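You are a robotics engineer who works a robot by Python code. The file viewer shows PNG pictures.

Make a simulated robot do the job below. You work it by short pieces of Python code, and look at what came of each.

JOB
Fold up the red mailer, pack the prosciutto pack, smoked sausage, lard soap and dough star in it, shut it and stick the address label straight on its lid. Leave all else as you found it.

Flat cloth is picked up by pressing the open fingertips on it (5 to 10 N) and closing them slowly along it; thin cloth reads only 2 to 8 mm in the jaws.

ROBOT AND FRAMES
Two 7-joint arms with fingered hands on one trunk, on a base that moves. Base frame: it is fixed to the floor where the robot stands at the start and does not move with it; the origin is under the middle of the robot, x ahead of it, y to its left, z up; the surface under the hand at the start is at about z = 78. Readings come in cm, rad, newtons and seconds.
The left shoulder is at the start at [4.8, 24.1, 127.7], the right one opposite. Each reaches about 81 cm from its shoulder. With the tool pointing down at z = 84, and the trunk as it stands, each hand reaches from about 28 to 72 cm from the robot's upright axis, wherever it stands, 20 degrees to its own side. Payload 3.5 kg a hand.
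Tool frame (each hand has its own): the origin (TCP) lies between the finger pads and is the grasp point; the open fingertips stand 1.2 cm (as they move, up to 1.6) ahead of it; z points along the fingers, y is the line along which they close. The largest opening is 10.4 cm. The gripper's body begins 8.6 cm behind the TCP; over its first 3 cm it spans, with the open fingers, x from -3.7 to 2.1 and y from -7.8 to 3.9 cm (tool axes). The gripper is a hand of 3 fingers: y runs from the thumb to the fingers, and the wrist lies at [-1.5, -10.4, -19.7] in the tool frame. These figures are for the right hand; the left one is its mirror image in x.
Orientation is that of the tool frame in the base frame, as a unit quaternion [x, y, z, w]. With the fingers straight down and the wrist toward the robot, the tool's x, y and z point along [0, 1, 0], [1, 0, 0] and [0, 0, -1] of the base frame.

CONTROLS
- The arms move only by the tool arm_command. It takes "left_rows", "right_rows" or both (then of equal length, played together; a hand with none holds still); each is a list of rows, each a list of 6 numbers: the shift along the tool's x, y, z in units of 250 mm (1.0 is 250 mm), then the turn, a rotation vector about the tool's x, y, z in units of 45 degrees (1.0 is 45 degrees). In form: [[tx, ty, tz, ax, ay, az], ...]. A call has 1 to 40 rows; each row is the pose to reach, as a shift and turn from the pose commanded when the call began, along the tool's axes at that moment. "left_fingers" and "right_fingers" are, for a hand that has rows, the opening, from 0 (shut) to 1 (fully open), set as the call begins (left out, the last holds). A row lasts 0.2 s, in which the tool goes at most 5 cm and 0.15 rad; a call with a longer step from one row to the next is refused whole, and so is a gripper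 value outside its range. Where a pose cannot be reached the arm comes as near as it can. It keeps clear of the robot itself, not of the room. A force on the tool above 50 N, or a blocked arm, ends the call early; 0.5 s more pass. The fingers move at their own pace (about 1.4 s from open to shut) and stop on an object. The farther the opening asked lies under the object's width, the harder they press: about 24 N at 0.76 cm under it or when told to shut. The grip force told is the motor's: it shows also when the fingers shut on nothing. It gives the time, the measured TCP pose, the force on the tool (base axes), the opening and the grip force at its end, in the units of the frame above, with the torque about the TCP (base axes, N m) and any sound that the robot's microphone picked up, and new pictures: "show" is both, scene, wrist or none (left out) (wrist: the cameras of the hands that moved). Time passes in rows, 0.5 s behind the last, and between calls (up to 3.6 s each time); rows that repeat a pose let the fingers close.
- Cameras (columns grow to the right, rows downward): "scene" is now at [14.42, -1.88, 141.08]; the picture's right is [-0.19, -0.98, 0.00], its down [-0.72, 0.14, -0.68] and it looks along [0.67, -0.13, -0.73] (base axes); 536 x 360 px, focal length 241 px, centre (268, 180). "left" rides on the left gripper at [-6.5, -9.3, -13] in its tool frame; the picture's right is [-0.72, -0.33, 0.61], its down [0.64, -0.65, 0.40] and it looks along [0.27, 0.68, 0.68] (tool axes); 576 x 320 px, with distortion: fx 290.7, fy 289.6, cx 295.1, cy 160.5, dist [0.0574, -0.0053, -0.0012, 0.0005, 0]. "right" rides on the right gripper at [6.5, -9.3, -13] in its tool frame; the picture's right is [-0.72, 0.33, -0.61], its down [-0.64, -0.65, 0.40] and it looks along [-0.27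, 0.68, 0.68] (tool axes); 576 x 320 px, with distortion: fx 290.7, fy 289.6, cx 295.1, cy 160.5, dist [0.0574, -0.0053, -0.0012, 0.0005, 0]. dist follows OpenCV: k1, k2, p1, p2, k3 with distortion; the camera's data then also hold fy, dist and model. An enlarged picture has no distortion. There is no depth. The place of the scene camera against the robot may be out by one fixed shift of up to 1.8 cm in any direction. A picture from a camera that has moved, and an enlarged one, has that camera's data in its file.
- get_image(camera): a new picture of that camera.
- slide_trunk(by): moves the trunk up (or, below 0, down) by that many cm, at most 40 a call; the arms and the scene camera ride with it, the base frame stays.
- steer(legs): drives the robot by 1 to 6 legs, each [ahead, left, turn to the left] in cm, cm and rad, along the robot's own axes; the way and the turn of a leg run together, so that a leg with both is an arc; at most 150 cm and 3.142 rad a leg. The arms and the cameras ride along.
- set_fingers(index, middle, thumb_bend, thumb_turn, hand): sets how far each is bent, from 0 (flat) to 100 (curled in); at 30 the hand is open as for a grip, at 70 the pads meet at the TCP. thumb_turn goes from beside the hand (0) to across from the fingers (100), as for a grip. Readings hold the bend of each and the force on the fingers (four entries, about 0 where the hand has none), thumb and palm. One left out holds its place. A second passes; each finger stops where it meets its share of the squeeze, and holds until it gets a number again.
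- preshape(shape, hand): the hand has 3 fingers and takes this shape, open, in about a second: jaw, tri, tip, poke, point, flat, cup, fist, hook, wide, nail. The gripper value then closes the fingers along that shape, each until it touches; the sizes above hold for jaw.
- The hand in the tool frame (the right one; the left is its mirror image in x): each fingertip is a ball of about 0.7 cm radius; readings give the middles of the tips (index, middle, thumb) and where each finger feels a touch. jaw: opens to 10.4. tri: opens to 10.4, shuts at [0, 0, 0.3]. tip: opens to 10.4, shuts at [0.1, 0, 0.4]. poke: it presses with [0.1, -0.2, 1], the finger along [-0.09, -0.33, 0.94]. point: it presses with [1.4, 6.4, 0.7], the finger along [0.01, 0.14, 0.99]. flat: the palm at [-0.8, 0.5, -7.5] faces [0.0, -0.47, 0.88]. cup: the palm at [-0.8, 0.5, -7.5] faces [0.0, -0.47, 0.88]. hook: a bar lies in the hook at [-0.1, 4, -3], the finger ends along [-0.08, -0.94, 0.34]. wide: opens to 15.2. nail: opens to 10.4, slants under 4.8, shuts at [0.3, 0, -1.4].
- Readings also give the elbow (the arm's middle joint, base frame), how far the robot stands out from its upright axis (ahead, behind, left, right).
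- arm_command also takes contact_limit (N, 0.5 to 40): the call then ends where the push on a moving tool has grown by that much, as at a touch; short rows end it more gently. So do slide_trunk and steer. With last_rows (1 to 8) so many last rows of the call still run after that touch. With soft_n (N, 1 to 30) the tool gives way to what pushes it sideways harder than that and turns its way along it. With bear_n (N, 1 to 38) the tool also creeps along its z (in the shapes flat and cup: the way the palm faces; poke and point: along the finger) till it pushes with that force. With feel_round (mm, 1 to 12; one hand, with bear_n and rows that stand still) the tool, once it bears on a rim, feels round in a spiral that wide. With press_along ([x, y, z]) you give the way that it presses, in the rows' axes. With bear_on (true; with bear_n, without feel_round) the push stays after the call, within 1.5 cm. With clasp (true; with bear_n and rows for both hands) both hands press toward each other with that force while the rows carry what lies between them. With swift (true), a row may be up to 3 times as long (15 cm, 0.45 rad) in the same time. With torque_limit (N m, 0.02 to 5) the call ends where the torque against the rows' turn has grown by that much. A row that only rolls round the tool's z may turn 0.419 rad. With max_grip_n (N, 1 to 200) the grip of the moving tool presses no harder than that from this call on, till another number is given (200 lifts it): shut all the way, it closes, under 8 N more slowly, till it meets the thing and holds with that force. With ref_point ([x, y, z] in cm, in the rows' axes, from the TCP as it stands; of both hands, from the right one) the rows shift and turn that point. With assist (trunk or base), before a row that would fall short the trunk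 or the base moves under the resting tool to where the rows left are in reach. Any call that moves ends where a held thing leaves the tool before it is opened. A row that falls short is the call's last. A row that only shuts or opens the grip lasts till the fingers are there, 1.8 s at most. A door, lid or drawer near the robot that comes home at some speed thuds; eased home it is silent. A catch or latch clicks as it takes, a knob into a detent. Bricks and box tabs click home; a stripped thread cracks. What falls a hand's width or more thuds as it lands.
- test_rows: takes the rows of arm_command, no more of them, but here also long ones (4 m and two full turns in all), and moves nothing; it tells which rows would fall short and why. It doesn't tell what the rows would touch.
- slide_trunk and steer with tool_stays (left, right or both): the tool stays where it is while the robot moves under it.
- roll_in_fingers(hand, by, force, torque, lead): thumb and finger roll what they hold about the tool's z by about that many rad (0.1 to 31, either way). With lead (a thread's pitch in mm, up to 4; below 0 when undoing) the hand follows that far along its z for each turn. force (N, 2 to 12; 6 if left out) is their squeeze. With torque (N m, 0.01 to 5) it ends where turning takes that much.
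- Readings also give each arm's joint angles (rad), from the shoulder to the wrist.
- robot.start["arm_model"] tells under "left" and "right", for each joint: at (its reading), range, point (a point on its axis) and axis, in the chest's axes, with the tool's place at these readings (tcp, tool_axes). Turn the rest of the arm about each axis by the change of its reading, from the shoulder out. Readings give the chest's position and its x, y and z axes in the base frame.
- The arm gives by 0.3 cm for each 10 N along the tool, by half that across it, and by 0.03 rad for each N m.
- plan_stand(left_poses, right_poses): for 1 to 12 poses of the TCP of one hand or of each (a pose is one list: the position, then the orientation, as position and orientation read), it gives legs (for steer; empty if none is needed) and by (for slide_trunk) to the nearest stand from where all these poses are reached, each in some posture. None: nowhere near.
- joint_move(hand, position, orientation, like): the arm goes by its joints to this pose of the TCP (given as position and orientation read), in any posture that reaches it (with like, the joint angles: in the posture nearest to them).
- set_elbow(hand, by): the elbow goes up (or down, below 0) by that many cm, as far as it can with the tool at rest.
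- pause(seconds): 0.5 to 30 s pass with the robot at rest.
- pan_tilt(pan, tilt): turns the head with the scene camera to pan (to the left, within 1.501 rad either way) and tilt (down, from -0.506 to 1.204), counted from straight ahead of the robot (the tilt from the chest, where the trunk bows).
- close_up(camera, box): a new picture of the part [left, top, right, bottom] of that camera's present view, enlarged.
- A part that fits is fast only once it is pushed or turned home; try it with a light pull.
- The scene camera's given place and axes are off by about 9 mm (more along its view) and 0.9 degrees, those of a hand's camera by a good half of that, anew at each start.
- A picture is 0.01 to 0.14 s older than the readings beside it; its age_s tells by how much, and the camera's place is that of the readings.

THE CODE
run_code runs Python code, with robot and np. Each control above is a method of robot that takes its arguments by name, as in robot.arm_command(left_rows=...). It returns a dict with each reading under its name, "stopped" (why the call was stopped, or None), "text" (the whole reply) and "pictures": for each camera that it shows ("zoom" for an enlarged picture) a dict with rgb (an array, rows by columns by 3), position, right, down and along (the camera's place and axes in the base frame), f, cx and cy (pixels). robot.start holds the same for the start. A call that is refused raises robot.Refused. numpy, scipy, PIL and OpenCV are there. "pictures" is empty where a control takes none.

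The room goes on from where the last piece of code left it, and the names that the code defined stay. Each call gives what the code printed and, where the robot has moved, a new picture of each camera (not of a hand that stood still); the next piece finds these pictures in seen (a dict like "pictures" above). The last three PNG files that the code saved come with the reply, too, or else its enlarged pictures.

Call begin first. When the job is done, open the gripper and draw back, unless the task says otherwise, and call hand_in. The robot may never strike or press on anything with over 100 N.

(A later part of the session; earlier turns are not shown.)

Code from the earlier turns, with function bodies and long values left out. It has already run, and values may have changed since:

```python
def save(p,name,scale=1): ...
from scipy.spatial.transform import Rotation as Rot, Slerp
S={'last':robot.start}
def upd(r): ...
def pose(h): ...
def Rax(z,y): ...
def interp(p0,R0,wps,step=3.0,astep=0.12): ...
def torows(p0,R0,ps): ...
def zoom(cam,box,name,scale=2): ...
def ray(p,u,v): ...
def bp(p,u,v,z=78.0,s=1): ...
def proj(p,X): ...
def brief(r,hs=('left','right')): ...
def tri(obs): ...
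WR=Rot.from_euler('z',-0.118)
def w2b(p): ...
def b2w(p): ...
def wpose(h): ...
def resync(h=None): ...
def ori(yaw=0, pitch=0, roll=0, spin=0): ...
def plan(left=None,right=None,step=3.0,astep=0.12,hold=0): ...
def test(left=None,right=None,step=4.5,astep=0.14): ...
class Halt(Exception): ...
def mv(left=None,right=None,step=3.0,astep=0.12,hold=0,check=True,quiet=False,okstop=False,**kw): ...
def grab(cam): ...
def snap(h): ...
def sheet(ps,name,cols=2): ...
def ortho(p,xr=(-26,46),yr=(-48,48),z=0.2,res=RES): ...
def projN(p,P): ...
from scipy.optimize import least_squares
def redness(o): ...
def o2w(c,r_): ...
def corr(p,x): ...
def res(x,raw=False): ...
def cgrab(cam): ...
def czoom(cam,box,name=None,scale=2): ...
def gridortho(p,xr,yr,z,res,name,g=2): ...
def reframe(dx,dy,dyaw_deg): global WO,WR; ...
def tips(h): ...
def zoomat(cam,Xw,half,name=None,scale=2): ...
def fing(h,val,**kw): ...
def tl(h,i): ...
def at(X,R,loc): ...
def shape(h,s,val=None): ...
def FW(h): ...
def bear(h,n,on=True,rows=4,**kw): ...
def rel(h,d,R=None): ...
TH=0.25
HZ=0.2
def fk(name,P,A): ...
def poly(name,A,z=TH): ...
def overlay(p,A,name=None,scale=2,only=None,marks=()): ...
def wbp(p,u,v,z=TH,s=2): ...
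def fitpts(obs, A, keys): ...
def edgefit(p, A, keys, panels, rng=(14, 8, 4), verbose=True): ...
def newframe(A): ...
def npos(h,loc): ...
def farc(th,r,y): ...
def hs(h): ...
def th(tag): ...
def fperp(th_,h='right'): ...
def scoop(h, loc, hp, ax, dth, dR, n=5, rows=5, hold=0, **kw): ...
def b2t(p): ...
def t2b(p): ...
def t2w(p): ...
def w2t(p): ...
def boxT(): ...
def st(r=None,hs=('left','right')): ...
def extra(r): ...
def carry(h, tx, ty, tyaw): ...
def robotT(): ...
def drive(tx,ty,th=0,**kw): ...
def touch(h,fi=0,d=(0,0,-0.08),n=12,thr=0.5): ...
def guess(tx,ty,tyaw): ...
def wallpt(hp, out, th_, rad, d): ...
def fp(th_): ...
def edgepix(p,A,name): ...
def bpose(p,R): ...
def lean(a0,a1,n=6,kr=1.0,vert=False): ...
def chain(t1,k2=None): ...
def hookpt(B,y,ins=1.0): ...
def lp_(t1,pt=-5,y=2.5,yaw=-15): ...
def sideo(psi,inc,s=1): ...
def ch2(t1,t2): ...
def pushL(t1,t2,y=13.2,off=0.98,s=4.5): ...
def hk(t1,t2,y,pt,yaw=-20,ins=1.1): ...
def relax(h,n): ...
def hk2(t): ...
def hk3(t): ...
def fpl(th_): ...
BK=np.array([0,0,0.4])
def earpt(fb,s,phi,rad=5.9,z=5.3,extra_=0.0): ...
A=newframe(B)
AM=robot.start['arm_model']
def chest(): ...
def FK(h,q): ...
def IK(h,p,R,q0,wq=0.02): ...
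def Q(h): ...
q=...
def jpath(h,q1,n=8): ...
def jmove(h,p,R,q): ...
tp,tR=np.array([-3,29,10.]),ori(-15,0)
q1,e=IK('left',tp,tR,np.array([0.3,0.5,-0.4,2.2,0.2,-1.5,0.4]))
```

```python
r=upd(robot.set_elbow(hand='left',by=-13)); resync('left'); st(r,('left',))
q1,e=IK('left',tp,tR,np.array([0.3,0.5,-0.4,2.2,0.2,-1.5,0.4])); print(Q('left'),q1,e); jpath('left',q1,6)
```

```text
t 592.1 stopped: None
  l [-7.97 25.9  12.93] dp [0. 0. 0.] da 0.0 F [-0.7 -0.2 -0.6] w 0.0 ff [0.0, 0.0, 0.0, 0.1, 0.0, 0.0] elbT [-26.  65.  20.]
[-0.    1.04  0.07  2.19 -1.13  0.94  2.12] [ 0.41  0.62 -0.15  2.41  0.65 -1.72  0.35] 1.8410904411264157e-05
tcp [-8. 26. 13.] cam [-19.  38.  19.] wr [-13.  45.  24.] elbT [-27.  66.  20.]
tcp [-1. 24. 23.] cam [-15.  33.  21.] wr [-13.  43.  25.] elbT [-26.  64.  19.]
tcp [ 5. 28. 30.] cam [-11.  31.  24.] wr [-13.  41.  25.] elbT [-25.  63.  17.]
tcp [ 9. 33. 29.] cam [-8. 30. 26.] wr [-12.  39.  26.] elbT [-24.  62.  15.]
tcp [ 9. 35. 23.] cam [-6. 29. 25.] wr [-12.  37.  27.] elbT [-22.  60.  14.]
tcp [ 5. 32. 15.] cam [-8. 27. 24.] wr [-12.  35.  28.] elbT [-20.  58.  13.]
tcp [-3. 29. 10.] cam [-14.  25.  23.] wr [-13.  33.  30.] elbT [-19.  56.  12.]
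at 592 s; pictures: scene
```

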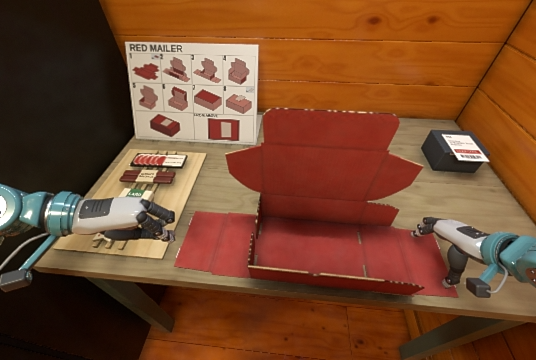

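```python
r=jmove('left',tp,tR,q1)
shape('left','jaw',1.0); hs('left')
ps=czoom('scene',[150,120,480,320]); B=edgefit(ps,A,['pose'],['inL','sideL','inR','sideR','spineL','spineR'],rng=(8,4)); A=newframe(B); print(boxT()); A['front']=85
mv(left=[([0,25.5,8],ori(-12,0)),([0,25.5,2.4],ori(-12,0))],step=2); r=bear('left',22,rows=8); r=relax('left',22)
resync('right'); mv(right=[rel('right',[0,0,9])])
drive(-37,18,12,tool_stays='both')
shape('right','tip',0.0); r=upd(robot.pause(seconds=1)); hs('right')
RE=ori(70,35)
resync('right'); q=Q('right')
for p,R in [([-10,-19,13],ori(40,25)),at(earpt(-1,-1,-14,z=12),RE,BK),at(earpt(-1,-1,-14),RE,BK)]+[at(earpt(-1,-1,p_),RE,BK) for p_ in (30,60,90,132)]+[at([0,-22.5,6],RE,BK),at([10.5,-22.5,6],ori(76,38),BK),at(earpt(1,-1,-14),ori(76,38),BK)]:
    q,e=IK('right',np.array(p),R,q); print(q,round(e,2),w2t(FK('right',q)[2][3]))
```

```text
t 598.0 stopped: None
  l [-2.96 29.04  9.91] dp [0. 0. 0.] da 0.0 F [ 0.4 -0.8 -0.3] w 0.0 ff [0.1, 0.0, 0.0, 0.0, 0.0, 0.1] elbT [-19.  58.  14.]
[ 0.42  0.7  -0.2   2.41  0.69 -1.67  0.42]
jaw [31.0, 30.0, 33.0, 97.0] [[-0.54, 5.83, 0.27], [1.14, 5.92, 0.43], [-0.06, -5.91, 0.18]] 10.14 [0.0, 0.1, 0.1, 0.0, 0.1, 0.0]
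{'pose': [-0.35, 0.38, 0.63]} n 113 med 0.43
(array([10.09, 10.01]), -0.86)
t 603.4 stopped: None
  l [-0.1  25.44  2.41] dp [-0.1  -0.06  0.01] da 0.1 F [ 0.2 -0.2  0.2] w 10.14 ff [0.0, 0.1, 0.0, 0.0, 0.1, 0.0] elbT [-20.  55.  11.]
t 605.8 stopped: None
  l [ 0.21 25.49  1.23] dp [-0.11  0.02  0.73] da 2.3 F [-7.   1.6 24.2] w 9.61 ff [0.1, 17.6, 0.0, 0.0, 6.3, 0.0] elbT [-20.  55.  11.]
t 607.4 stopped: None
  l [ 0.03 25.45  1.19] dp [-0.07  0.02  0.64] da 0.7 F [-5.   1.6 21.4] w 9.33 ff [0.1, 14.3, 0.0, 0.0, 7.4, 0.0] elbT [-20.  55.  11.]
t 609.4 stopped: None
  r [  0.13 -26.31   8.78] dp [-0.06 -0.15 -1.56] da 1.7 F [ 0.5 -0.  -0.1] w 9.63 ff [0.0, 0.0, 0.1, 0.0, 0.1, 0.1] elbT [-22. -37.  24.]
t 613.6 stopped: None
  l [ 0.38 25.27  1.27] dp [0. 0. 0.] da 0.0 F [-0.3  1.  21.7] w 9.16 ff [0.1, 13.0, 0.1, 0.0, 8.3, 0.0] elbT [-21.  53.  10.]
  r [  0.1  -26.34   8.78] dp [0. 0. 0.] da 0.0 F [0.5 0.6 0.4] w 9.63 ff [0.0, 0.1, 0.0, 0.0, 0.0, 0.0] elbT [-25. -31.  23.]
robot (array([-36.97,  18.22]), np.float64(11.819862346042209))
tip [70.0, 100.0, 70.0, 100.0] [[0.18, 0.31, 0.47], [-0.86, -0.36, -5.82], [-0.11, -0.44, 0.33]] 0.0 [0.1, 0.0, 0.0, 0.0, 0.0, 0.0]
[-0.58  0.39  0.99  2.51  1.59 -1.15 -0.63] 0.41 [-38.4  -20.34  15.08]
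[-0.37  0.5   0.87  2.18  1.99 -1.47 -1.1 ] 0.0 [-32.27 -21.83  13.09]
[-0.37  0.42  0.75  2.04  1.9  -1.48 -1.3 ] 0.0 [-33.17 -19.68  11.83]
[-0.23  0.5   0.68  1.92  1.88 -1.46 -1.28] 0.0 [-28.96 -20.87  11.44]
[-0.15  0.52  0.6   1.89  1.84 -1.42 -1.25] 0.0 [-26.63 -20.8   11.03]
[-0.09  0.51  0.51  1.91  1.78 -1.37 -1.2 ] 0.0 [-25.17 -20.08  10.43]
[-0.09  0.46  0.43  2.02  1.68 -1.3  -1.12] 0.0 [-25.56 -18.47   9.47]
[-0.01  0.64  0.63  1.61  1.89 -1.55 -1.33] 0.0 [-22.24 -22.93  12.6 ]
[ 0.59  0.71  0.32  0.97  1.78 -1.72 -1.55] 0.0 [ -8.87 -21.03  16.27]
[ 0.52  0.62  0.31  1.15  1.75 -1.62 -1.46] 0.0 [-10.1  -19.14  13.88]
at 622 s; pictures: scene, right, left, 696_zoom.png
```

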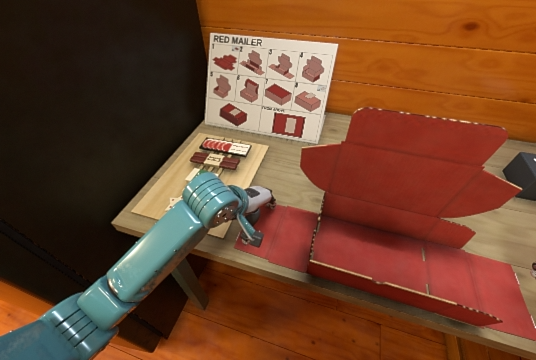

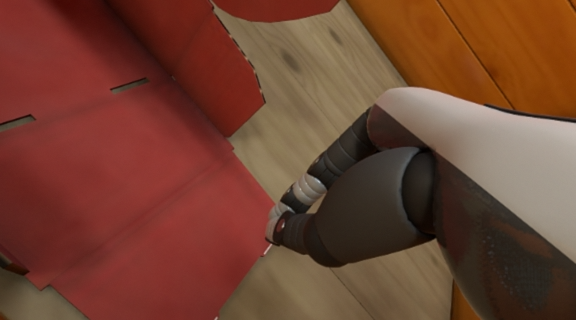

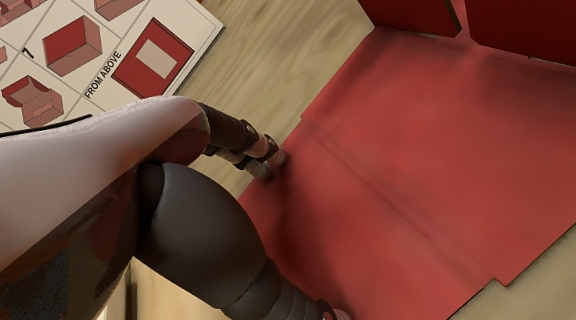

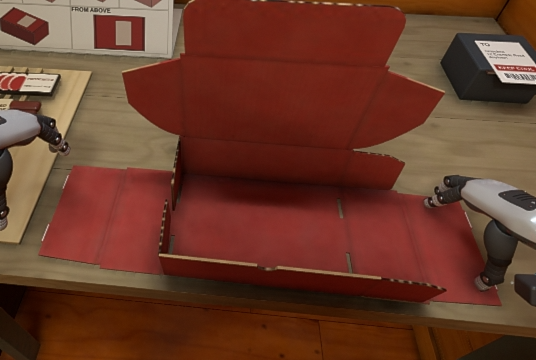

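```python
r=upd(robot.pan_tilt(pan=-0.42,tilt=0.85))
def guard(lim=-32):
    y=b2t(S['last']['right_elbow'])[1]
    if y<lim:
        r=upd(robot.set_elbow(hand='right',by=-6)); resync('right'); print('elbow in',y,b2t(r['right_elbow']))
r=upd(robot.set_elbow(hand='right',by=-7)); resync('right'); st(r,('right',))
mv(right=[([-2,-22,12],ori(40,15))]); guard()
mv(right=[([-5,-20,13],RE)]); guard(); print(Q('right'))
ps=czoom('scene',[100,100,430,300]); B=edgefit(ps,A,['pose'],['inL','sideL','inR','sideR','spineL','spineR'],rng=(8,4)); A=newframe(B); print(boxT())
mv(right=[at(earpt(-1,-1,-18,z=12),RE,BK),at(earpt(-1,-1,-18),RE,BK)],step=2.5); guard(); resync('right')
r=mv(right=[at(earpt(-1,-1,p_),RE,BK) for p_ in np.linspace(-10,60,7)],step=1,hold=1); guard()
r=mv(right=[at(earpt(-1,-1,p_),RE,BK) for p_ in np.linspace(70,134,7)],step=1,hold=3)
r=mv(right=[at(earpt(-1,-1,p_),RE,BK) for p_ in np.linspace(122,68,5)],step=1.2); guard()
A['earFR']=88; sheet([overlay(cgrab('right'),A,scale=1.5),overlay(czoom('scene',[240,140,420,280]),A,scale=1.5)],'a.png')
```

```text
t 626.8 stopped: None
  r [  0.12 -26.34   8.77] dp [0. 0. 0.] da 0.0 F [-0.5 -0.7 -0.4] w 0.0 ff [0.0, 0.1, 0.0, 0.0, 0.0, 0.0] elbT [-24. -27.  17.]
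t 628.3 stopped: None
  r [ -2.07 -21.76  12.2 ] dp [-0.07  0.24  0.2 ] da 0.2 F [-0.5  0.9  0.1] w 0.0 ff [0.1, 0.0, 0.1, 0.0, 0.0, 0.0] elbT [-28. -26.  15.]
t 630.1 stopped: None
  r [ -5.18 -19.88  13.07] dp [-0.18  0.12  0.07] da 0.2 F [-1.1  0.7 -0.4] w 0.0 ff [0.0, 0.1, 0.0, 0.0, 0.0, 0.0] elbT [-27. -24.  13.]
[-0.2   0.63  0.79  1.99  1.98 -1.49 -1.08]
{'pose': [0.05, 0.09, 0.0]} n 105 med 0.48
(array([10.14, 10.1 ]), -0.85)
t 633.5 stopped: None
  r [-10.99 -17.46   5.83] dp [-0.05  0.05  0.2 ] da 0.1 F [-0.5  1.  -0.2] w 0.0 ff [0.1, 0.1, 0.1, 0.1, 0.0, 0.1] elbT [-33. -19.  11.]
t 637.3 stopped: None
  r [ -3.68 -16.69   5.6 ] dp [-0.02 -0.1  -0.03] da 0.1 F [-0.5 -0.1  0.9] w 0.0 ff [0.1, 0.0, 0.1, 0.0, 0.0, 0.0] elbT [-26. -20.  11.]
t 642.1 stopped: None
  r [-2.78 -9.29  5.54] dp [-0.08 -0.05 -0.09] da 0.1 F [0.3 0.2 0.2] w 0.0 ff [0.0, 0.0, 0.1, 0.0, 0.0, 0.0] elbT [-25. -18.   9.]
t 644.7 stopped: None
  r [ -3.25 -15.92   5.51] dp [-0.14  0.07 -0.12] da 0.2 F [-0.7  0.1 -0.2] w 0.0 ff [0.0, 0.0, 0.1, 0.0, 0.0, 0.0] elbT [-26. -20.  10.]
at 645 s; pictures: scene, right, a.png
```

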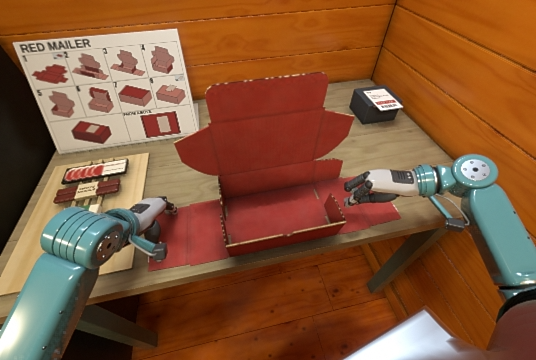

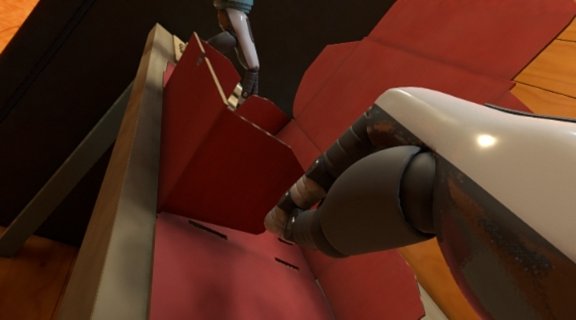

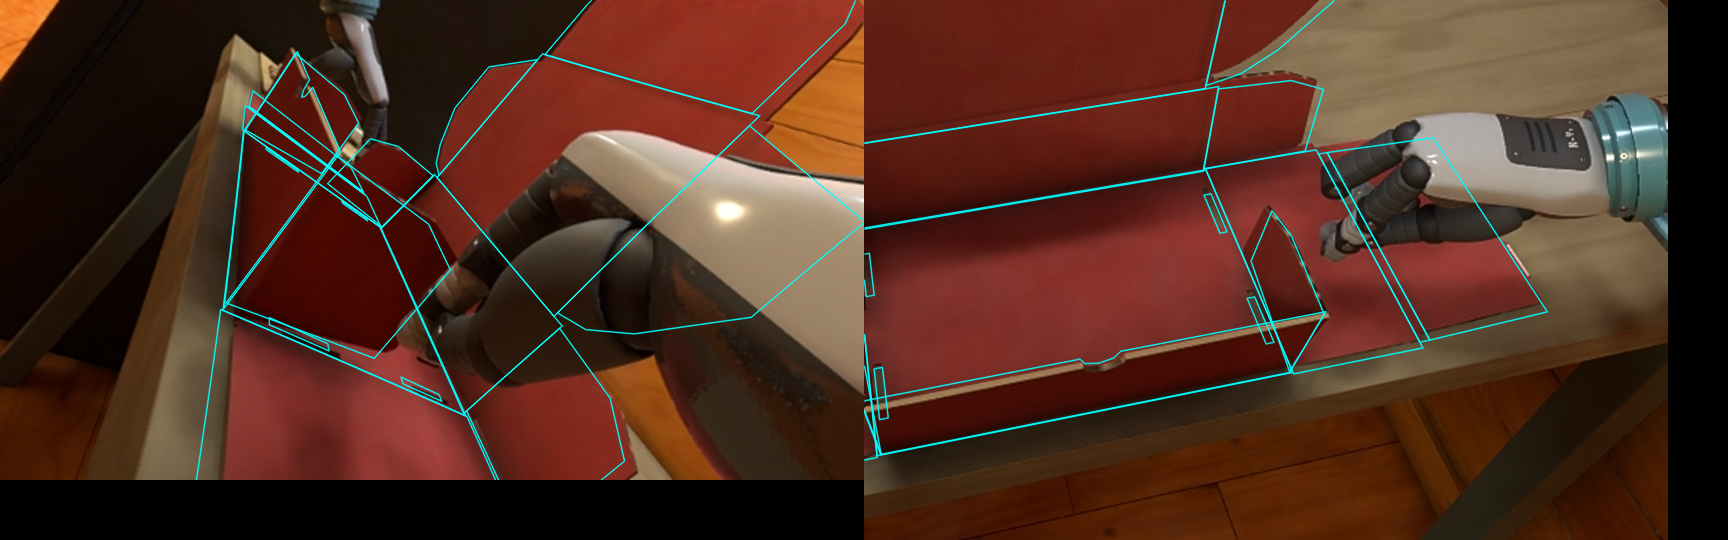

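```python
ps=czoom('scene',[100,100,430,300]); B=edgefit(ps,A,['pose'],['inL','sideL','inR','sideR','spineL','spineR'],rng=(8,4)); A=newframe(B); print(boxT()); A['front']=82
RB=ori(77,38)
mv(right=[at([0,-22.5,6],RE,BK),at([10.6,-22.5,5.5],RB,BK)],step=2.5); resync('right')
mv(right=[at(earpt(1,-1,-15,6.1),RB,BK)],step=1.2)
r=mv(right=[at(earpt(1,-1,p_),RB,BK) for p_ in np.linspace(-5,60,7)],step=1,hold=1); guard()
r=mv(right=[at(earpt(1,-1,p_),RB,BK) for p_ in np.linspace(70,134,7)],step=1,hold=3)
r=mv(right=[at(earpt(1,-1,p_),RB,BK) for p_ in np.linspace(122,70,5)]+[at([2,-22,8],RB,BK)],step=1.2); guard()
A['earBR']=88
ps=czoom('scene',[130,130,410,300]); B=edgefit(ps,A,['pose'],['inL','sideL','inR','sideR','spineL','spineR'],rng=(8,4)); A=newframe(B); print(boxT())
save(ps,'b.png',2)
sheet([overlay(cgrab('right'),A,scale=1.5),overlay(ps,A,scale=1.5)],'a.png')
```

```text
{'pose': [0.33, 0.16, 0.58]} n 100 med 0.45
(array([10.48, 10.26]), -0.27)
t 650.3 stopped: None
  r [ 10.43 -22.84   5.59] dp [-0.12 -0.1  -0.23] da 0.4 F [-0.4 -1.   0.4] w 0.0 ff [0.0, 0.1, 0.0, 0.1, 0.1, 0.0] elbT [ -7. -21.  17.]
t 651.8 stopped: None
  r [ 10.54 -17.77   5.82] dp [-0.    0.11  0.2 ] da 0.3 F [-0.3 -1.2  0.1] w 0.0 ff [0.0, 0.1, 0.1, 0.0, 0.0, 0.0] elbT [ -9. -20.  15.]
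t 655.0 stopped: None
  r [  3.63 -16.43   5.78] dp [0.1  0.18 0.16] da 0.3 F [ 0.8 -0.8  0.4] w 0.0 ff [0.0, 0.0, 0.0, 0.0, 0.1, 0.1] elbT [-16. -20.  12.]
t 658.6 stopped: None
  r [ 2.65 -9.23  5.79] dp [0.08 0.03 0.17] da 0.3 F [-0.9 -1.5  0.5] w 0.0 ff [0.1, 0.0, 0.0, 0.0, 0.0, 0.0] elbT [-17. -18.  10.]
t 662.3 stopped: None
  r [  1.97 -22.13   8.34] dp [0.03 0.11 0.02] da 0.5 F [ 0.1  1.2 -1.2] w 0.0 ff [0.0, 0.1, 0.0, 0.0, 0.0, 0.0] elbT [-17. -23.  14.]
{'pose': [-0.5, -0.22, -0.99]} n 120 med 0.45
(array([ 9.98, 10.04]), -1.26)
at 664 s; pictures: scene, right, b.png, a.png
```

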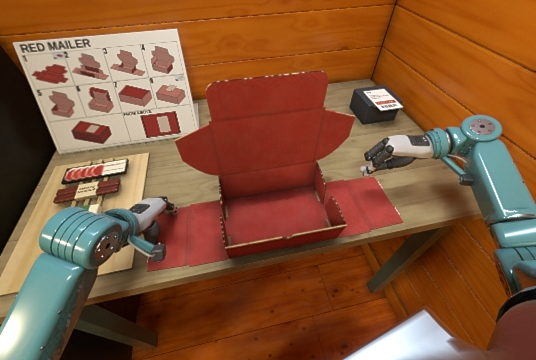

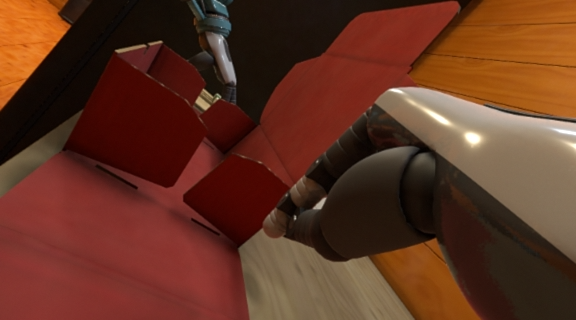

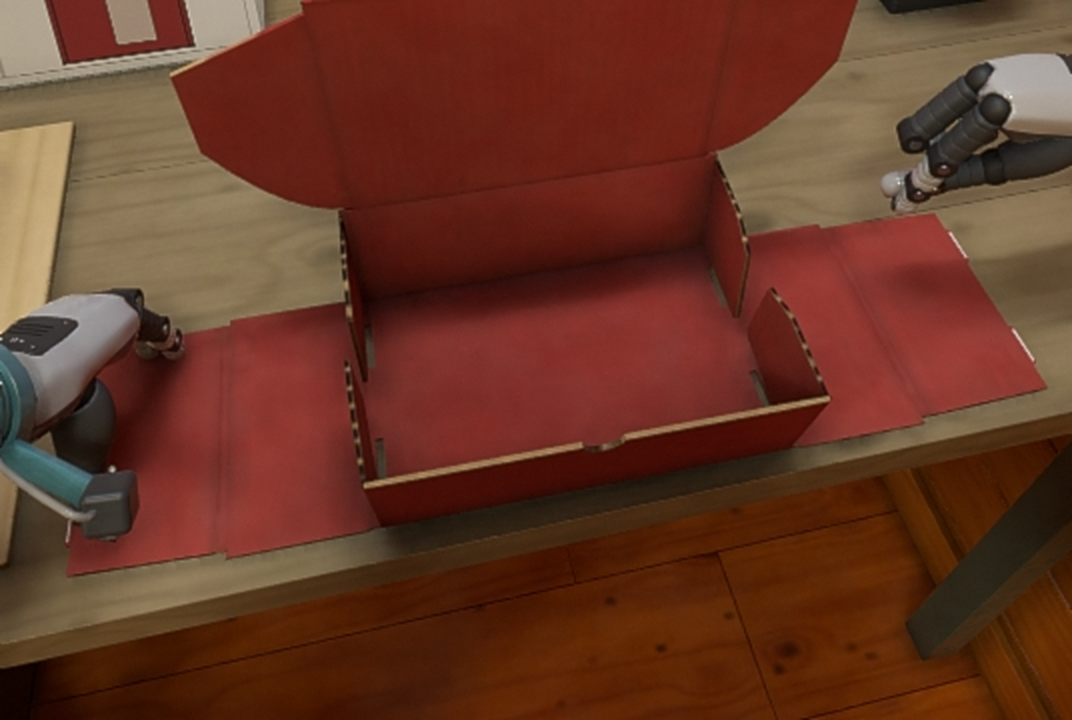

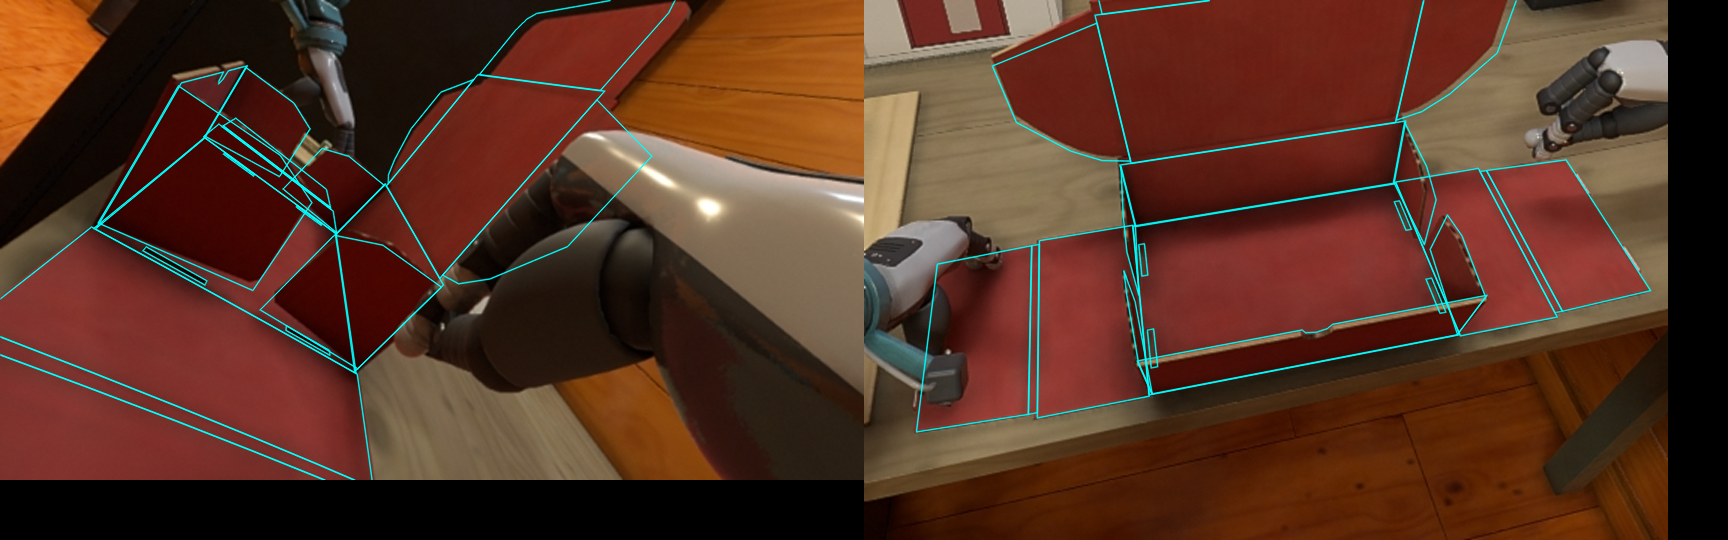

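```python
A.update(front=81,back=87,lid=4,earBR=92); resync()
mv(left=[rel('left',[0,0,8])]); resync('left')
drive(-42,14,0,tool_stays='both')
r=upd(robot.pan_tilt(pan=-0.08,tilt=0.85))
mv(right=[([0,-20,14],ori(55,20))]); guard()
mv(right=[([-3,0,14],ori(20,-5))]); guard()
mv(right=[([-4.5,0,3.0],ori(20,-15))],step=2)
r=mv(right=[([-11.5,0.1,3.0],None)],step=0.7,hold=1); print(r.get('right_touch'))
mv(right=[rel('right',[1.5,0,0]),rel('right',[1.5,0,11])],step=2)
ps=czoom('scene',[100,100,430,320]); B=edgefit(ps,{**A,'pose':(-4.8,0,0)},['pose'],['inL','sideL','inR','sideR','spineL','spineR'],rng=(16,8,4)); A=newframe(B); print(boxT())
_=overlay(ps,A,'a.png')
```

```text
t 667.5 stopped: None
  l [ 0.18 25.36  8.03] dp [-0.05  0.01 -1.23] da 1.7 F [-0.5  0.6  0.1] w 10.07 ff [0.0, 0.0, 0.0, 0.0, 0.1, 0.1] elbT [-18.  53.  12.]
t 671.6 stopped: None
  l [ 0.1  25.23  7.88] dp [0. 0. 0.] da 0.0 F [-0.  -0.8  0.1] w 10.07 ff [0.0, 0.0, 0.0, 0.0, 0.0, 0.0] elbT [-19.  51.  13.]
  r [  2.85 -21.97   8.4 ] dp [0. 0. 0.] da 0.0 F [ 0.6 -0.9  0.5] w 0.0 ff [0.0, 0.0, 0.0, 0.0, 0.1, 0.1] elbT [-18. -25.  15.]
robot (array([-42.34,  14.15]), np.float64(-0.09765979267891449))
t 675.1 stopped: None
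  r [ -0.13 -19.91  14.03] dp [-0.13  0.09  0.03] da 0.3 F [-0.1  0.1  0.5] w 0.0 ff [0.0, 0.1, 0.1, 0.0, 0.1, 0.0] elbT [-22. -28.  14.]
t 677.1 stopped: None
  r [-3.06 -0.03 14.16] dp [-0.06 -0.03  0.16] da 0.4 F [ 0.2 -1.  -0.8] w 0.0 ff [0.0, 0.1, 0.0, 0.0, 0.1, 0.0] elbT [-10. -13.  17.]
t 678.9 stopped: None
  r [-4.35  0.06  3.05] dp [0.15 0.06 0.05] da 0.2 F [ 0.2 -0.6 -0.4] w 0.0 ff [0.1, 0.1, 0.0, 0.0, 0.0, 0.0] elbT [-13. -15.  14.]
t 681.6 stopped: None
  r [-11.68   0.18   3.05] dp [-0.18  0.08  0.05] da 0.3 F [ 0.5 -0.   0.6] w 0.0 ff [0.0, 0.0, 0.0, 0.0, 0.1, 0.0] elbT [-16. -16.  12.]
None
t 683.6 stopped: None
  r [-9.99  0.24 13.96] dp [ 0.01  0.14 -0.04] da 0.3 F [-0.7  0.3  1.4] w 0.0 ff [0.0, 0.1, 0.0, 0.0, 0.0, 0.0] elbT [ -8. -16.  21.]
{'pose': [-4.36, 0.21, 0.7]} n 91 med 0.05
(array([ 5.63, 10.34]), -0.56)
at 684 s; pictures: scene, right, left, a.png
```

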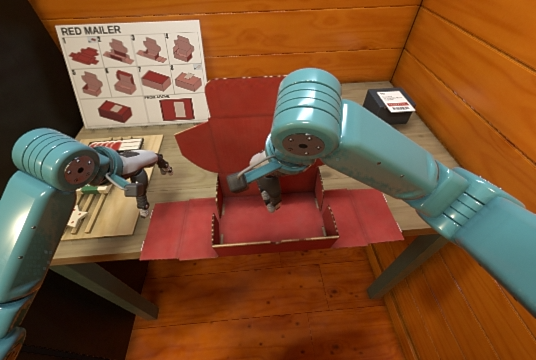

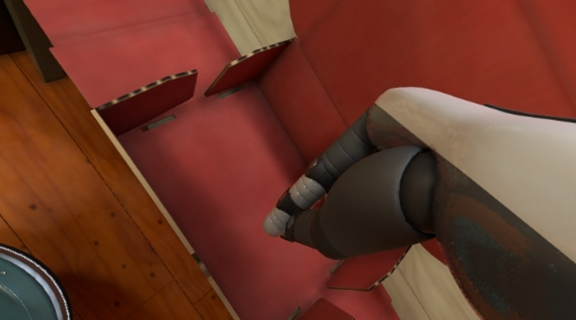

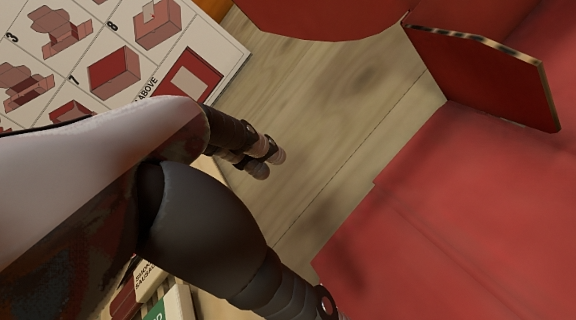

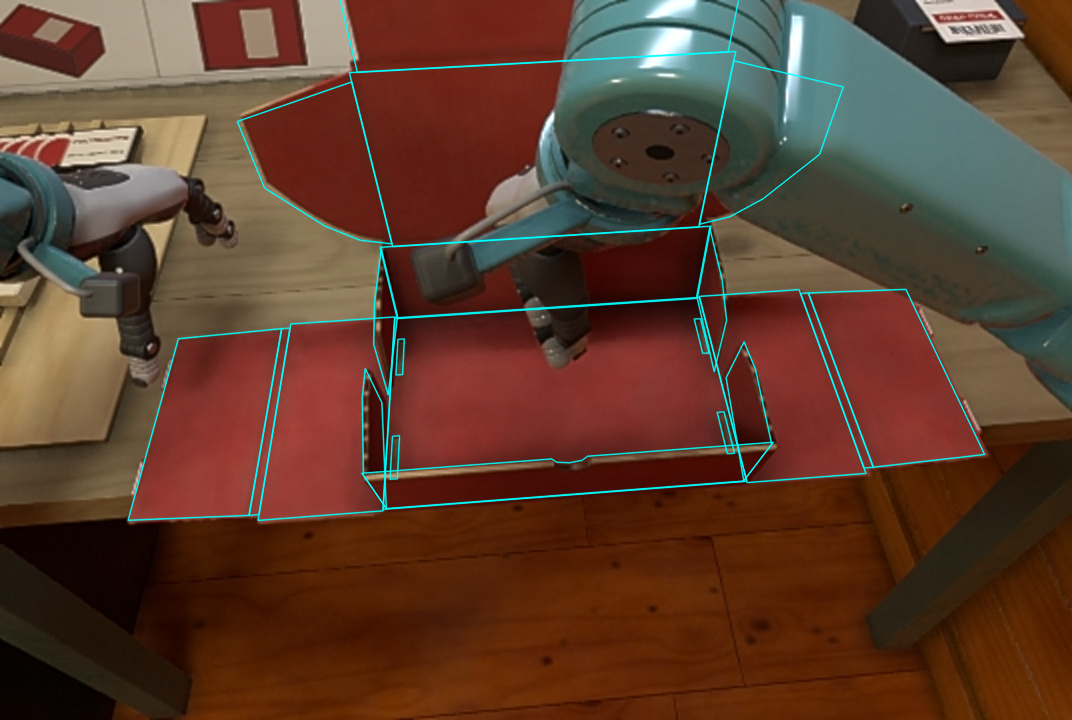

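```python
resync()
shape('right','jaw',0.5); hs('right')
mv(right=[([0.8,-6,13],ori(25,0)),([0.8,-6,2.4],None)],step=2.5); r=bear('right',24,rows=8); r=relax('right',24)
shape('left','nail',0.4); r=upd(robot.set_fingers(index=95,hand='left')); r=upd(robot.pause(seconds=1)); hs('left'); BL=tl('left',2)
def sp(s,th_,x=-7.2,loc=None): return at(wallpt([x,s*12.25,HZ],[0,s,0],th_,7.1,0.98),ori(-s*8,28,s*np.interp(th_,[15,60],[0,20])),loc)
w=[at([-8,22,7],ori(-8,20),BL),at([-10.3,19.4,3],ori(-8,28),BL),at([-10.3,19.4,-1.4],ori(-8,28),BL)]
print(test(left=w+[sp(1,t,loc=BL) for t in (-4,20,40,60)]))
mv(left=w,step=2); resync('left')
mv(left=[at([-7.2,19.3,-1.4],ori(-8,28),BL)],step=0.8); print(tips('left'))
```

```text
jaw [50.0, 50.0, 50.0, 100.0] [[0.59, 3.3, 0.42], [-1.13, 3.28, 0.4], [0.06, -3.37, 0.31]] 5.16 [0.0, 0.1, 0.0, 0.1, 0.0, 0.0]
t 691.7 stopped: None
  r [ 0.77 -5.97  2.32] dp [-0.03  0.03 -0.08] da 0.4 F [-0.  -0.3  0. ] w 5.16 ff [0.0, 0.1, 0.1, 0.0, 0.0, 0.1] elbT [-15. -26.  18.]
t 694.0 stopped: None
  r [ 0.83 -5.87  1.53] dp [-0.04 -0.04  0.74] da 0.3 F [-2.4 -2.8 24.6] w 5.29 ff [2.4, 6.4, 0.0, 0.0, 15.5, 0.1] elbT [-15. -26.  18.]
t 695.6 stopped: None
  r [ 0.79 -5.9   1.52] dp [-0.04 -0.02  0.66] da 0.3 F [-2.6 -1.5 22. ] w 5.33 ff [4.2, 4.3, 0.0, 0.1, 14.3, 0.1] elbT [-15. -26.  18.]
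fingers [92.0, 93.0, 41.0, 100.0] [[-0.46, -0.8, -4.47], [0.89, -0.37, -4.67], [-0.11, -2.89, -1.51]] 2.12 [0.0, 0.1, 0.0, 0.0, 0.0, 0.0]
every row is in reach
t 705.6 stopped: None
  l [-6.93 19.03 -1.21] dp [ 0.13 -0.02  0.17] da 0.2 F [ 0.2 -0.7  0. ] w 2.36 ff [0.0, 0.0, 0.0, 0.0, 0.0, 0.0] elbT [-43.  49.   8.]
t 706.9 stopped: None
  l [-3.98 18.95 -1.43] dp [-0.03 -0.   -0.05] da 0.2 F [-0.3 -0.1  1.1] w 2.36 ff [0.0, 0.1, 0.1, 0.0, 0.1, 0.0] elbT [-39.  49.   8.]
[[-7.38 18.97  2.39]
 [-6.36 20.17  2.52]
 [-7.23 19.29 -1.46]]
at 707 s; pictures: scene, right, left
```

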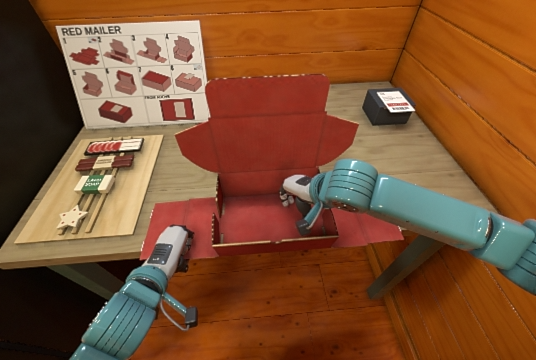

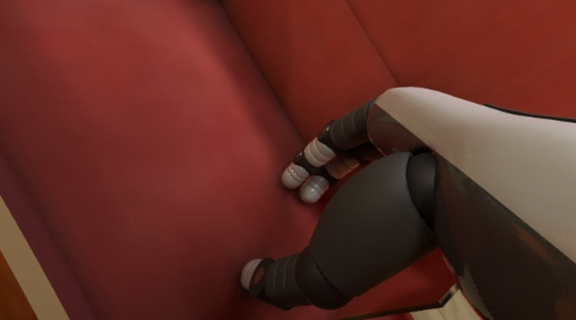

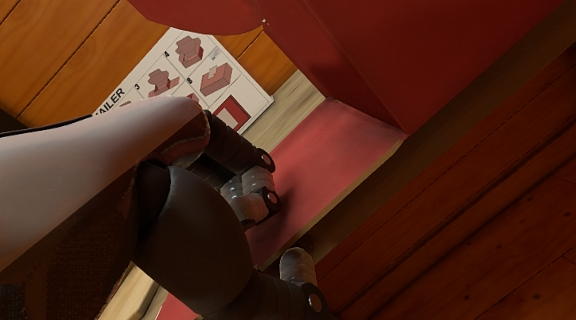

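```python
r=mv(left=[sp(1,t,loc=BL) for t in (-2,8,18,30)],step=0.8,hold=2); print(r.get('left_touch'))
r=mv(left=[sp(1,t,loc=BL) for t in (40,50,58)],step=0.8,hold=2); print(r.get('left_touch'))
im0=overlay(czoom('scene',[120,140,330,290]),{**A,'sideL':58},scale=1.5)
r=mv(left=[sp(1,t,loc=BL) for t in (48,38,28,20)],step=1,hold=1); print(r.get('left_touch'))
im1=overlay(czoom('scene',[120,140,330,290]),{**A,'sideL':24},scale=1.5)
sheet([im0,im1],'a.png')
```

```text
t 709.0 stopped: None
  l [-3.86 18.54  2.82] dp [ 0.1  -0.   -0.12] da 0.2 F [-0.4  0.3 -3. ] w 2.45 ff [0.1, 0.0, 0.0, 0.1, 2.1, 0.0] elbT [-37.  48.   7.]
[None, None, [-0.29, -2.68, -1.99]]
t 710.8 stopped: None
  l [-4.   16.62  5.7 ] dp [-0.05  0.13 -0.06] da 0.2 F [ 0.3  0.8 -1.7] w 2.45 ff [0.0, 0.1, 0.0, 0.1, 1.8, 0.0] elbT [-35.  44.   6.]
[None, None, [-0.37, -2.68, -1.82]]
t 713.1 stopped: None
  l [-4.06 18.87  1.62] dp [-0.1  -0.04 -0.12] da 0.3 F [ 0.4  0.7 -0.4] w 2.4 ff [0.0, 0.0, 0.0, 0.0, 0.0, 0.0] elbT [-38.  49.   8.]
None
at 713 s; pictures: scene, left, a.png
```

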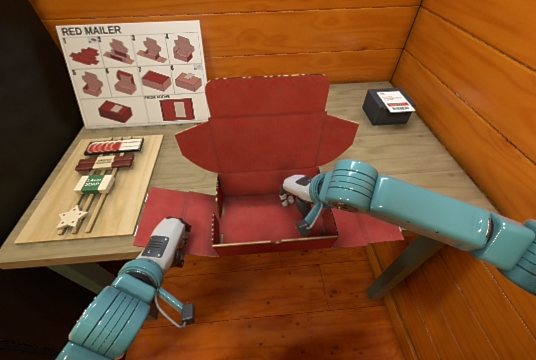

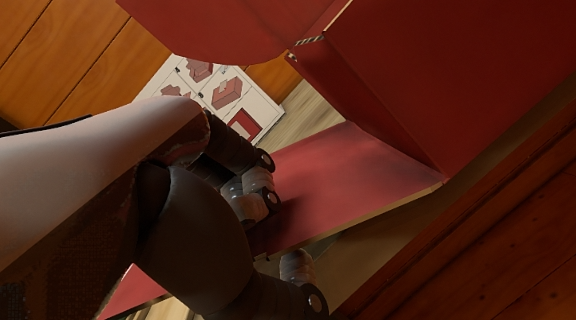

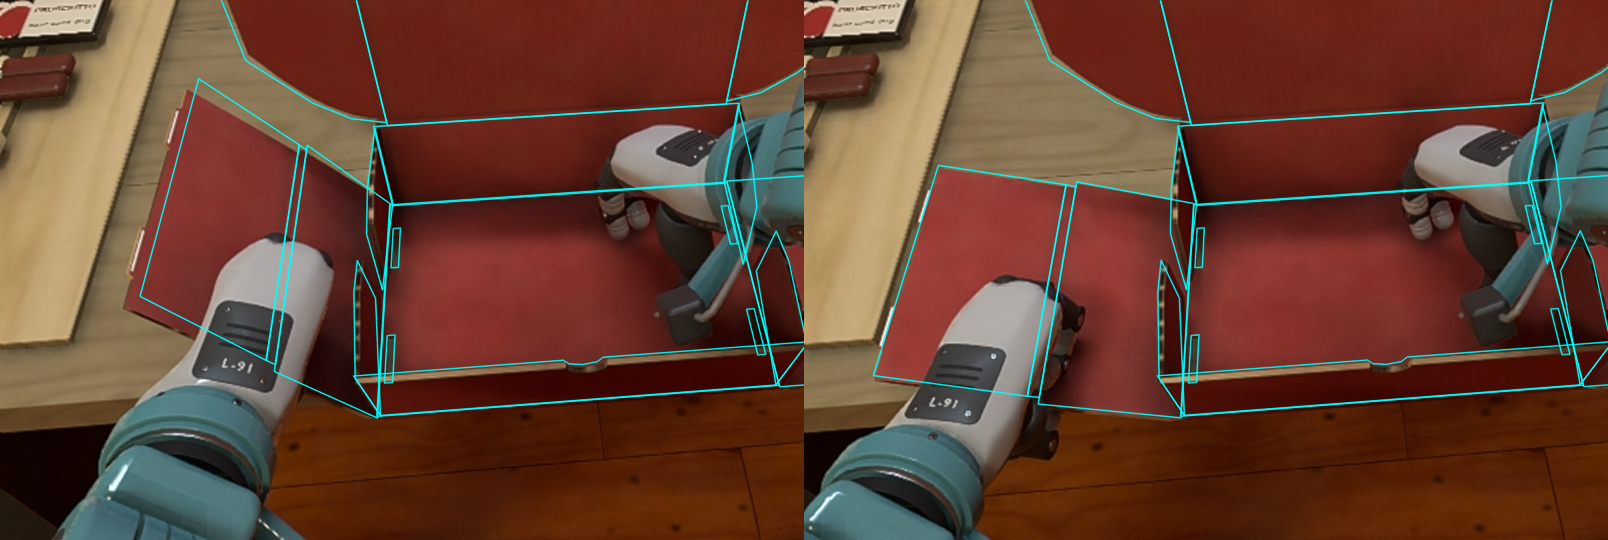

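```python
A['sideL']=23; resync('left')
def sch(s,t1,td): 
    n='L' if s>0 else 'R'; return {**A,'side'+n:t1,'spine'+n:td/2,'in'+n:td/2}
def spt(s,t1,td,x=-1.0,ins=1.0,off=0.98): return fk('in'+('L' if s>0 else 'R'),[(x,s*(29.05-ins),TH-off)],sch(s,t1,td))[0]
mv(left=[rel('left',[-3.5,0,0]),at([-11,28,8],ori(-20,28),BL)],step=2)
RS=ori(-78,28)
w=[at([-8,32,9],ori(-50,28),BL),at(spt(1,19,0,ins=-3),RS,BL)]
q=Q('left')
for p,R in w+[at(spt(1,t,15),RS,BL) for t in (30,60,88)]+[at(spt(1,90,t),ori(-78,20),BL) for t in (50,100)]:
    q,e=IK('left',np.array(p),R,q); print(q,round(e,2),w2t(FK('left',q)[2][3]))
mv(left=w[:1]); mv(left=w[1:]); print(Q('left')); resync('left')
mv(left=[at(spt(1,19,0),RS,BL)],step=1)
r=mv(left=[at(spt(1,t,np.interp(t,[23,55],[0,15])),RS,BL) for t in np.linspace(24,78,9)],step=1.0,hold=2); print(r.get('left_touch'),Q('left'))
sheet([overlay(cgrab('left'),sch(1,78,15),scale=1.5),overlay(czoom('scene',[130,110,340,280]),sch(1,78,15),scale=1.5)],'a.png')
```

```text
left hand would fall short: row 3, 4 (row 3: joint 4 at its end (1 is at the shoulder); short by 2.3 cm and 0.052 rad; the last pose is in reach with the trunk moved by 5.0 cm; with assist the robot looks for a place from which the rows are in reach)
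Traceback (most recent call last):
  File "code93", line 6, in <module>
    mv(left=[rel('left',[-3.5,0,0]),at([-11,28,8],ori(-20,28),BL)],step=2)
    ~~^^^^^^^^^^^^^^^^^^^^^^^^^^^^^^^^^^^^^^^^^^^^^^^^^^^^^^^^^^^^^^^^^^^^
  File "code12", line 49, in mv
    if not t.startswith('every row is in reach'): print(t); raise Halt('not in reach')
                                                            ^^^^^^^^^^^^^^^^^^^^^^^^^^
Halt: not in reach
at 713 s; pictures: scene
```

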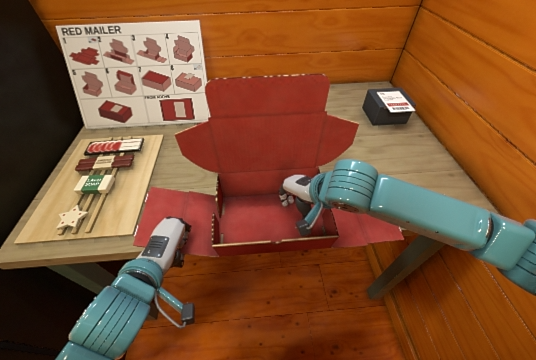

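```python
r=upd(robot.slide_trunk(by=5,tool_stays='both')); resync('left'); st(r)
mv(left=[rel('left',[-3.2,0,0]),at([-10.5,26,7],ori(-25,24),BL)],step=2)
RS=ori(-78,28)
w=[at([-8,32,9],ori(-50,28),BL),at(spt(1,19,0,ins=-3),RS,BL)]
mv(left=w[:1]); mv(left=w[1:]); print(Q('left')); resync('left')
mv(left=[at(spt(1,19,0),RS,BL)],step=1)
r=mv(left=[at(spt(1,t,np.interp(t,[23,55],[0,15])),RS,BL) for t in np.linspace(24,78,9)],step=1.0,hold=2); print(r.get('left_touch'),Q('left'))
sheet([overlay(cgrab('left'),sch(1,78,15),scale=1.5),overlay(czoom('scene',[130,110,340,280]),sch(1,78,15),scale=1.5)],'a.png')
```

```text
t 714.7 stopped: None
  l [-4.04 18.84  1.61] dp [0. 0. 0.] da 0.0 F [-0.7 -0.2  0.3] w 2.4 ff [0.1, 0.0, 0.0, 0.0, 0.1, 0.0] elbT [-40.  48.  12.]
  r [ 0.96 -5.94  1.47] dp [ 0.13 -0.06  0.61] da 0.2 F [-1.3 -1.7 24.4] w 5.25 ff [2.7, 2.3, 0.1, 0.0, 18.8, 0.0] elbT [-17. -25.  22.]
t 716.4 stopped: None
  l [-7.48 24.84  7.06] dp [0.02 0.11 0.26] da 0.3 F [-0.  -0.5  0.1] w 2.4 ff [0.1, 0.0, 0.1, 0.1, 0.0, 0.1] elbT [-37.  63.  23.]
t 718.4 stopped: None
  l [-5.77 29.84  9.3 ] dp [0.05 0.26 0.28] da 0.4 F [-0.3  0.8  0.6] w 2.39 ff [0.0, 0.1, 0.0, 0.0, 0.1, 0.0] elbT [-30.  68.  37.]
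t 720.0 stopped: None
  l [-0.33 28.21  5.84] dp [-0.12  0.1   0.05] da 0.3 F [-0.7 -0.1  0.7] w 2.39 ff [0.1, 0.0, 0.0, 0.0, 0.1, 0.0] elbT [-18.  63.  35.]
[ 1.45  1.03 -1.96  1.37 -0.09  0.86  1.1 ]
t 721.5 stopped: None
  l [-0.13 24.48  4.51] dp [0.09 0.15 0.02] da 0.1 F [-0.7 -0.4 -0.9] w 2.39 ff [0.0, 0.0, 0.1, 0.0, 0.0, 0.0] elbT [-17.  61.  34.]
t 726.9 stopped: None
  l [-0.15 11.5  15.94] dp [0.07 0.1  0.06] da 0.1 F [-0.5  0.8  0.2] w 2.4 ff [0.0, 0.0, 0.1, 0.1, 0.7, 0.0] elbT [-13.  59.  40.]
[None, None, [-0.67, -2.5, -0.74]] [ 1.75  0.85 -2.04  1.79 -0.18  0.39  1.5 ]
at 727 s; pictures: scene, left, a.png
```

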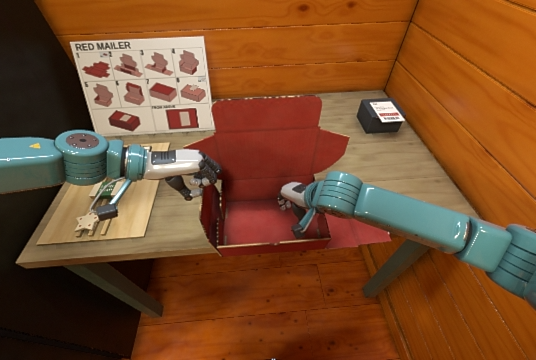

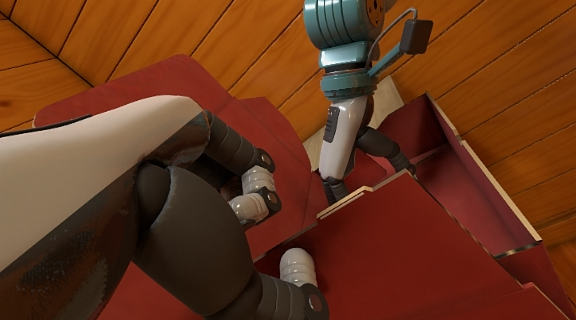

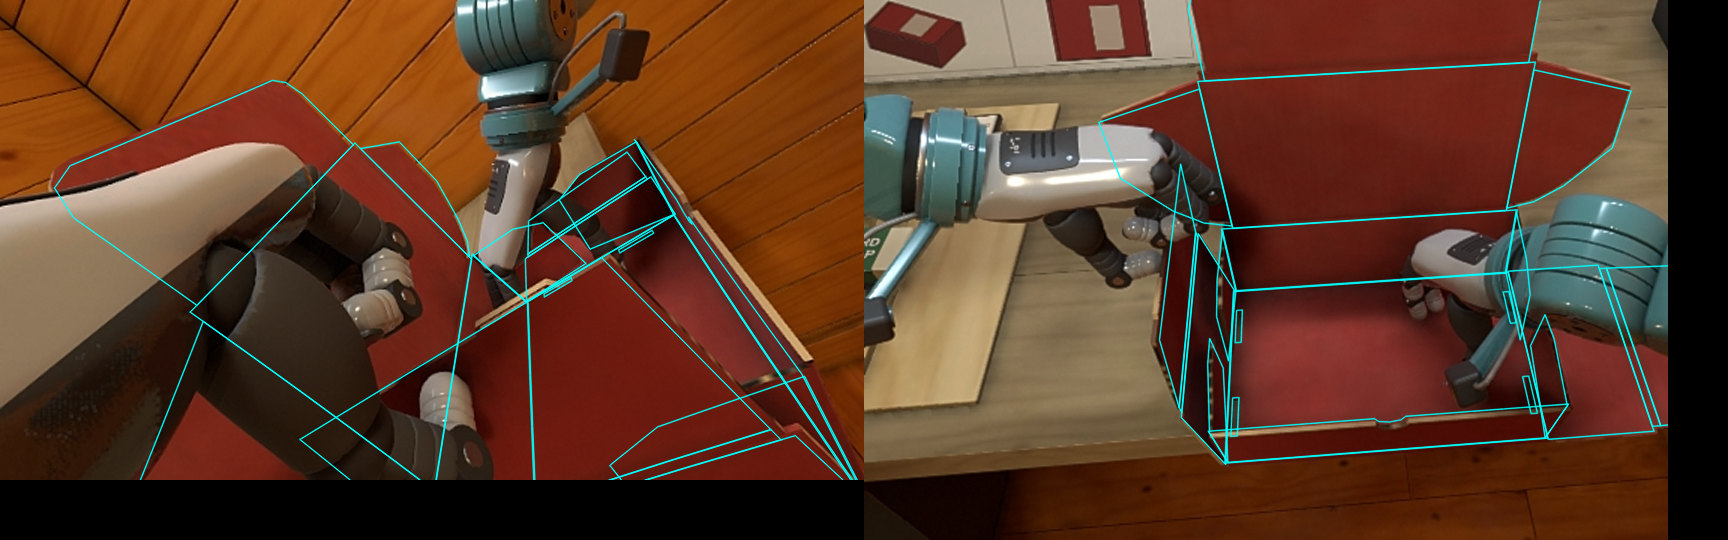

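```python
r=mv(left=[at(spt(1,t1,td),ori(-78,pt),BL) for t1,td,pt in ((84,16,27),(90,20,26),(90,35,24),(90,50,22))],step=0.8,hold=2); print(r.get('left_touch'),Q('left'))
im0=overlay(czoom('scene',[130,130,340,290]),sch(1,90,50),scale=1.5)
r=mv(left=[at(spt(1,t1,td),ori(-78,pt),BL) for t1,td,pt in ((90,62,20),(90,75,18),(90,88,16),(90,100,14))],step=0.8,hold=2); print(r.get('left_touch'),Q('left'))
pz=czoom('scene',[170,160,320,280],'b.png')
sheet([im0,overlay(cgrab('left'),sch(1,90,100),scale=1.5),overlay(pz,sch(1,90,100),scale=1.5)],'a.png')
```

```text
t 730.0 stopped: None
  l [-0.19  4.15 13.9 ] dp [0.03 0.06 0.05] da 0.4 F [0.6 1.4 0.4] w 2.39 ff [0.0, 0.0, 0.0, 0.1, 1.4, 0.0] elbT [-9. 53. 42.]
[None, None, [-0.68, -2.39, -0.83]] [ 1.81  0.58 -2.13  1.76 -0.17  0.19  1.62]
t 733.3 stopped: None
  l [-0.11  1.83  8.08] dp [0.13 0.16 0.32] da 0.3 F [1.2 0.2 4.5] w 2.36 ff [0.0, 0.1, 0.0, 0.1, 4.2, 0.0] elbT [-6. 47. 42.]
[None, None, [0.29, -5.31, -1.27]] [ 1.8   0.36 -2.27  1.63 -0.13  0.12  1.67]
at 733 s; pictures: scene, left, b.png, a.png
```

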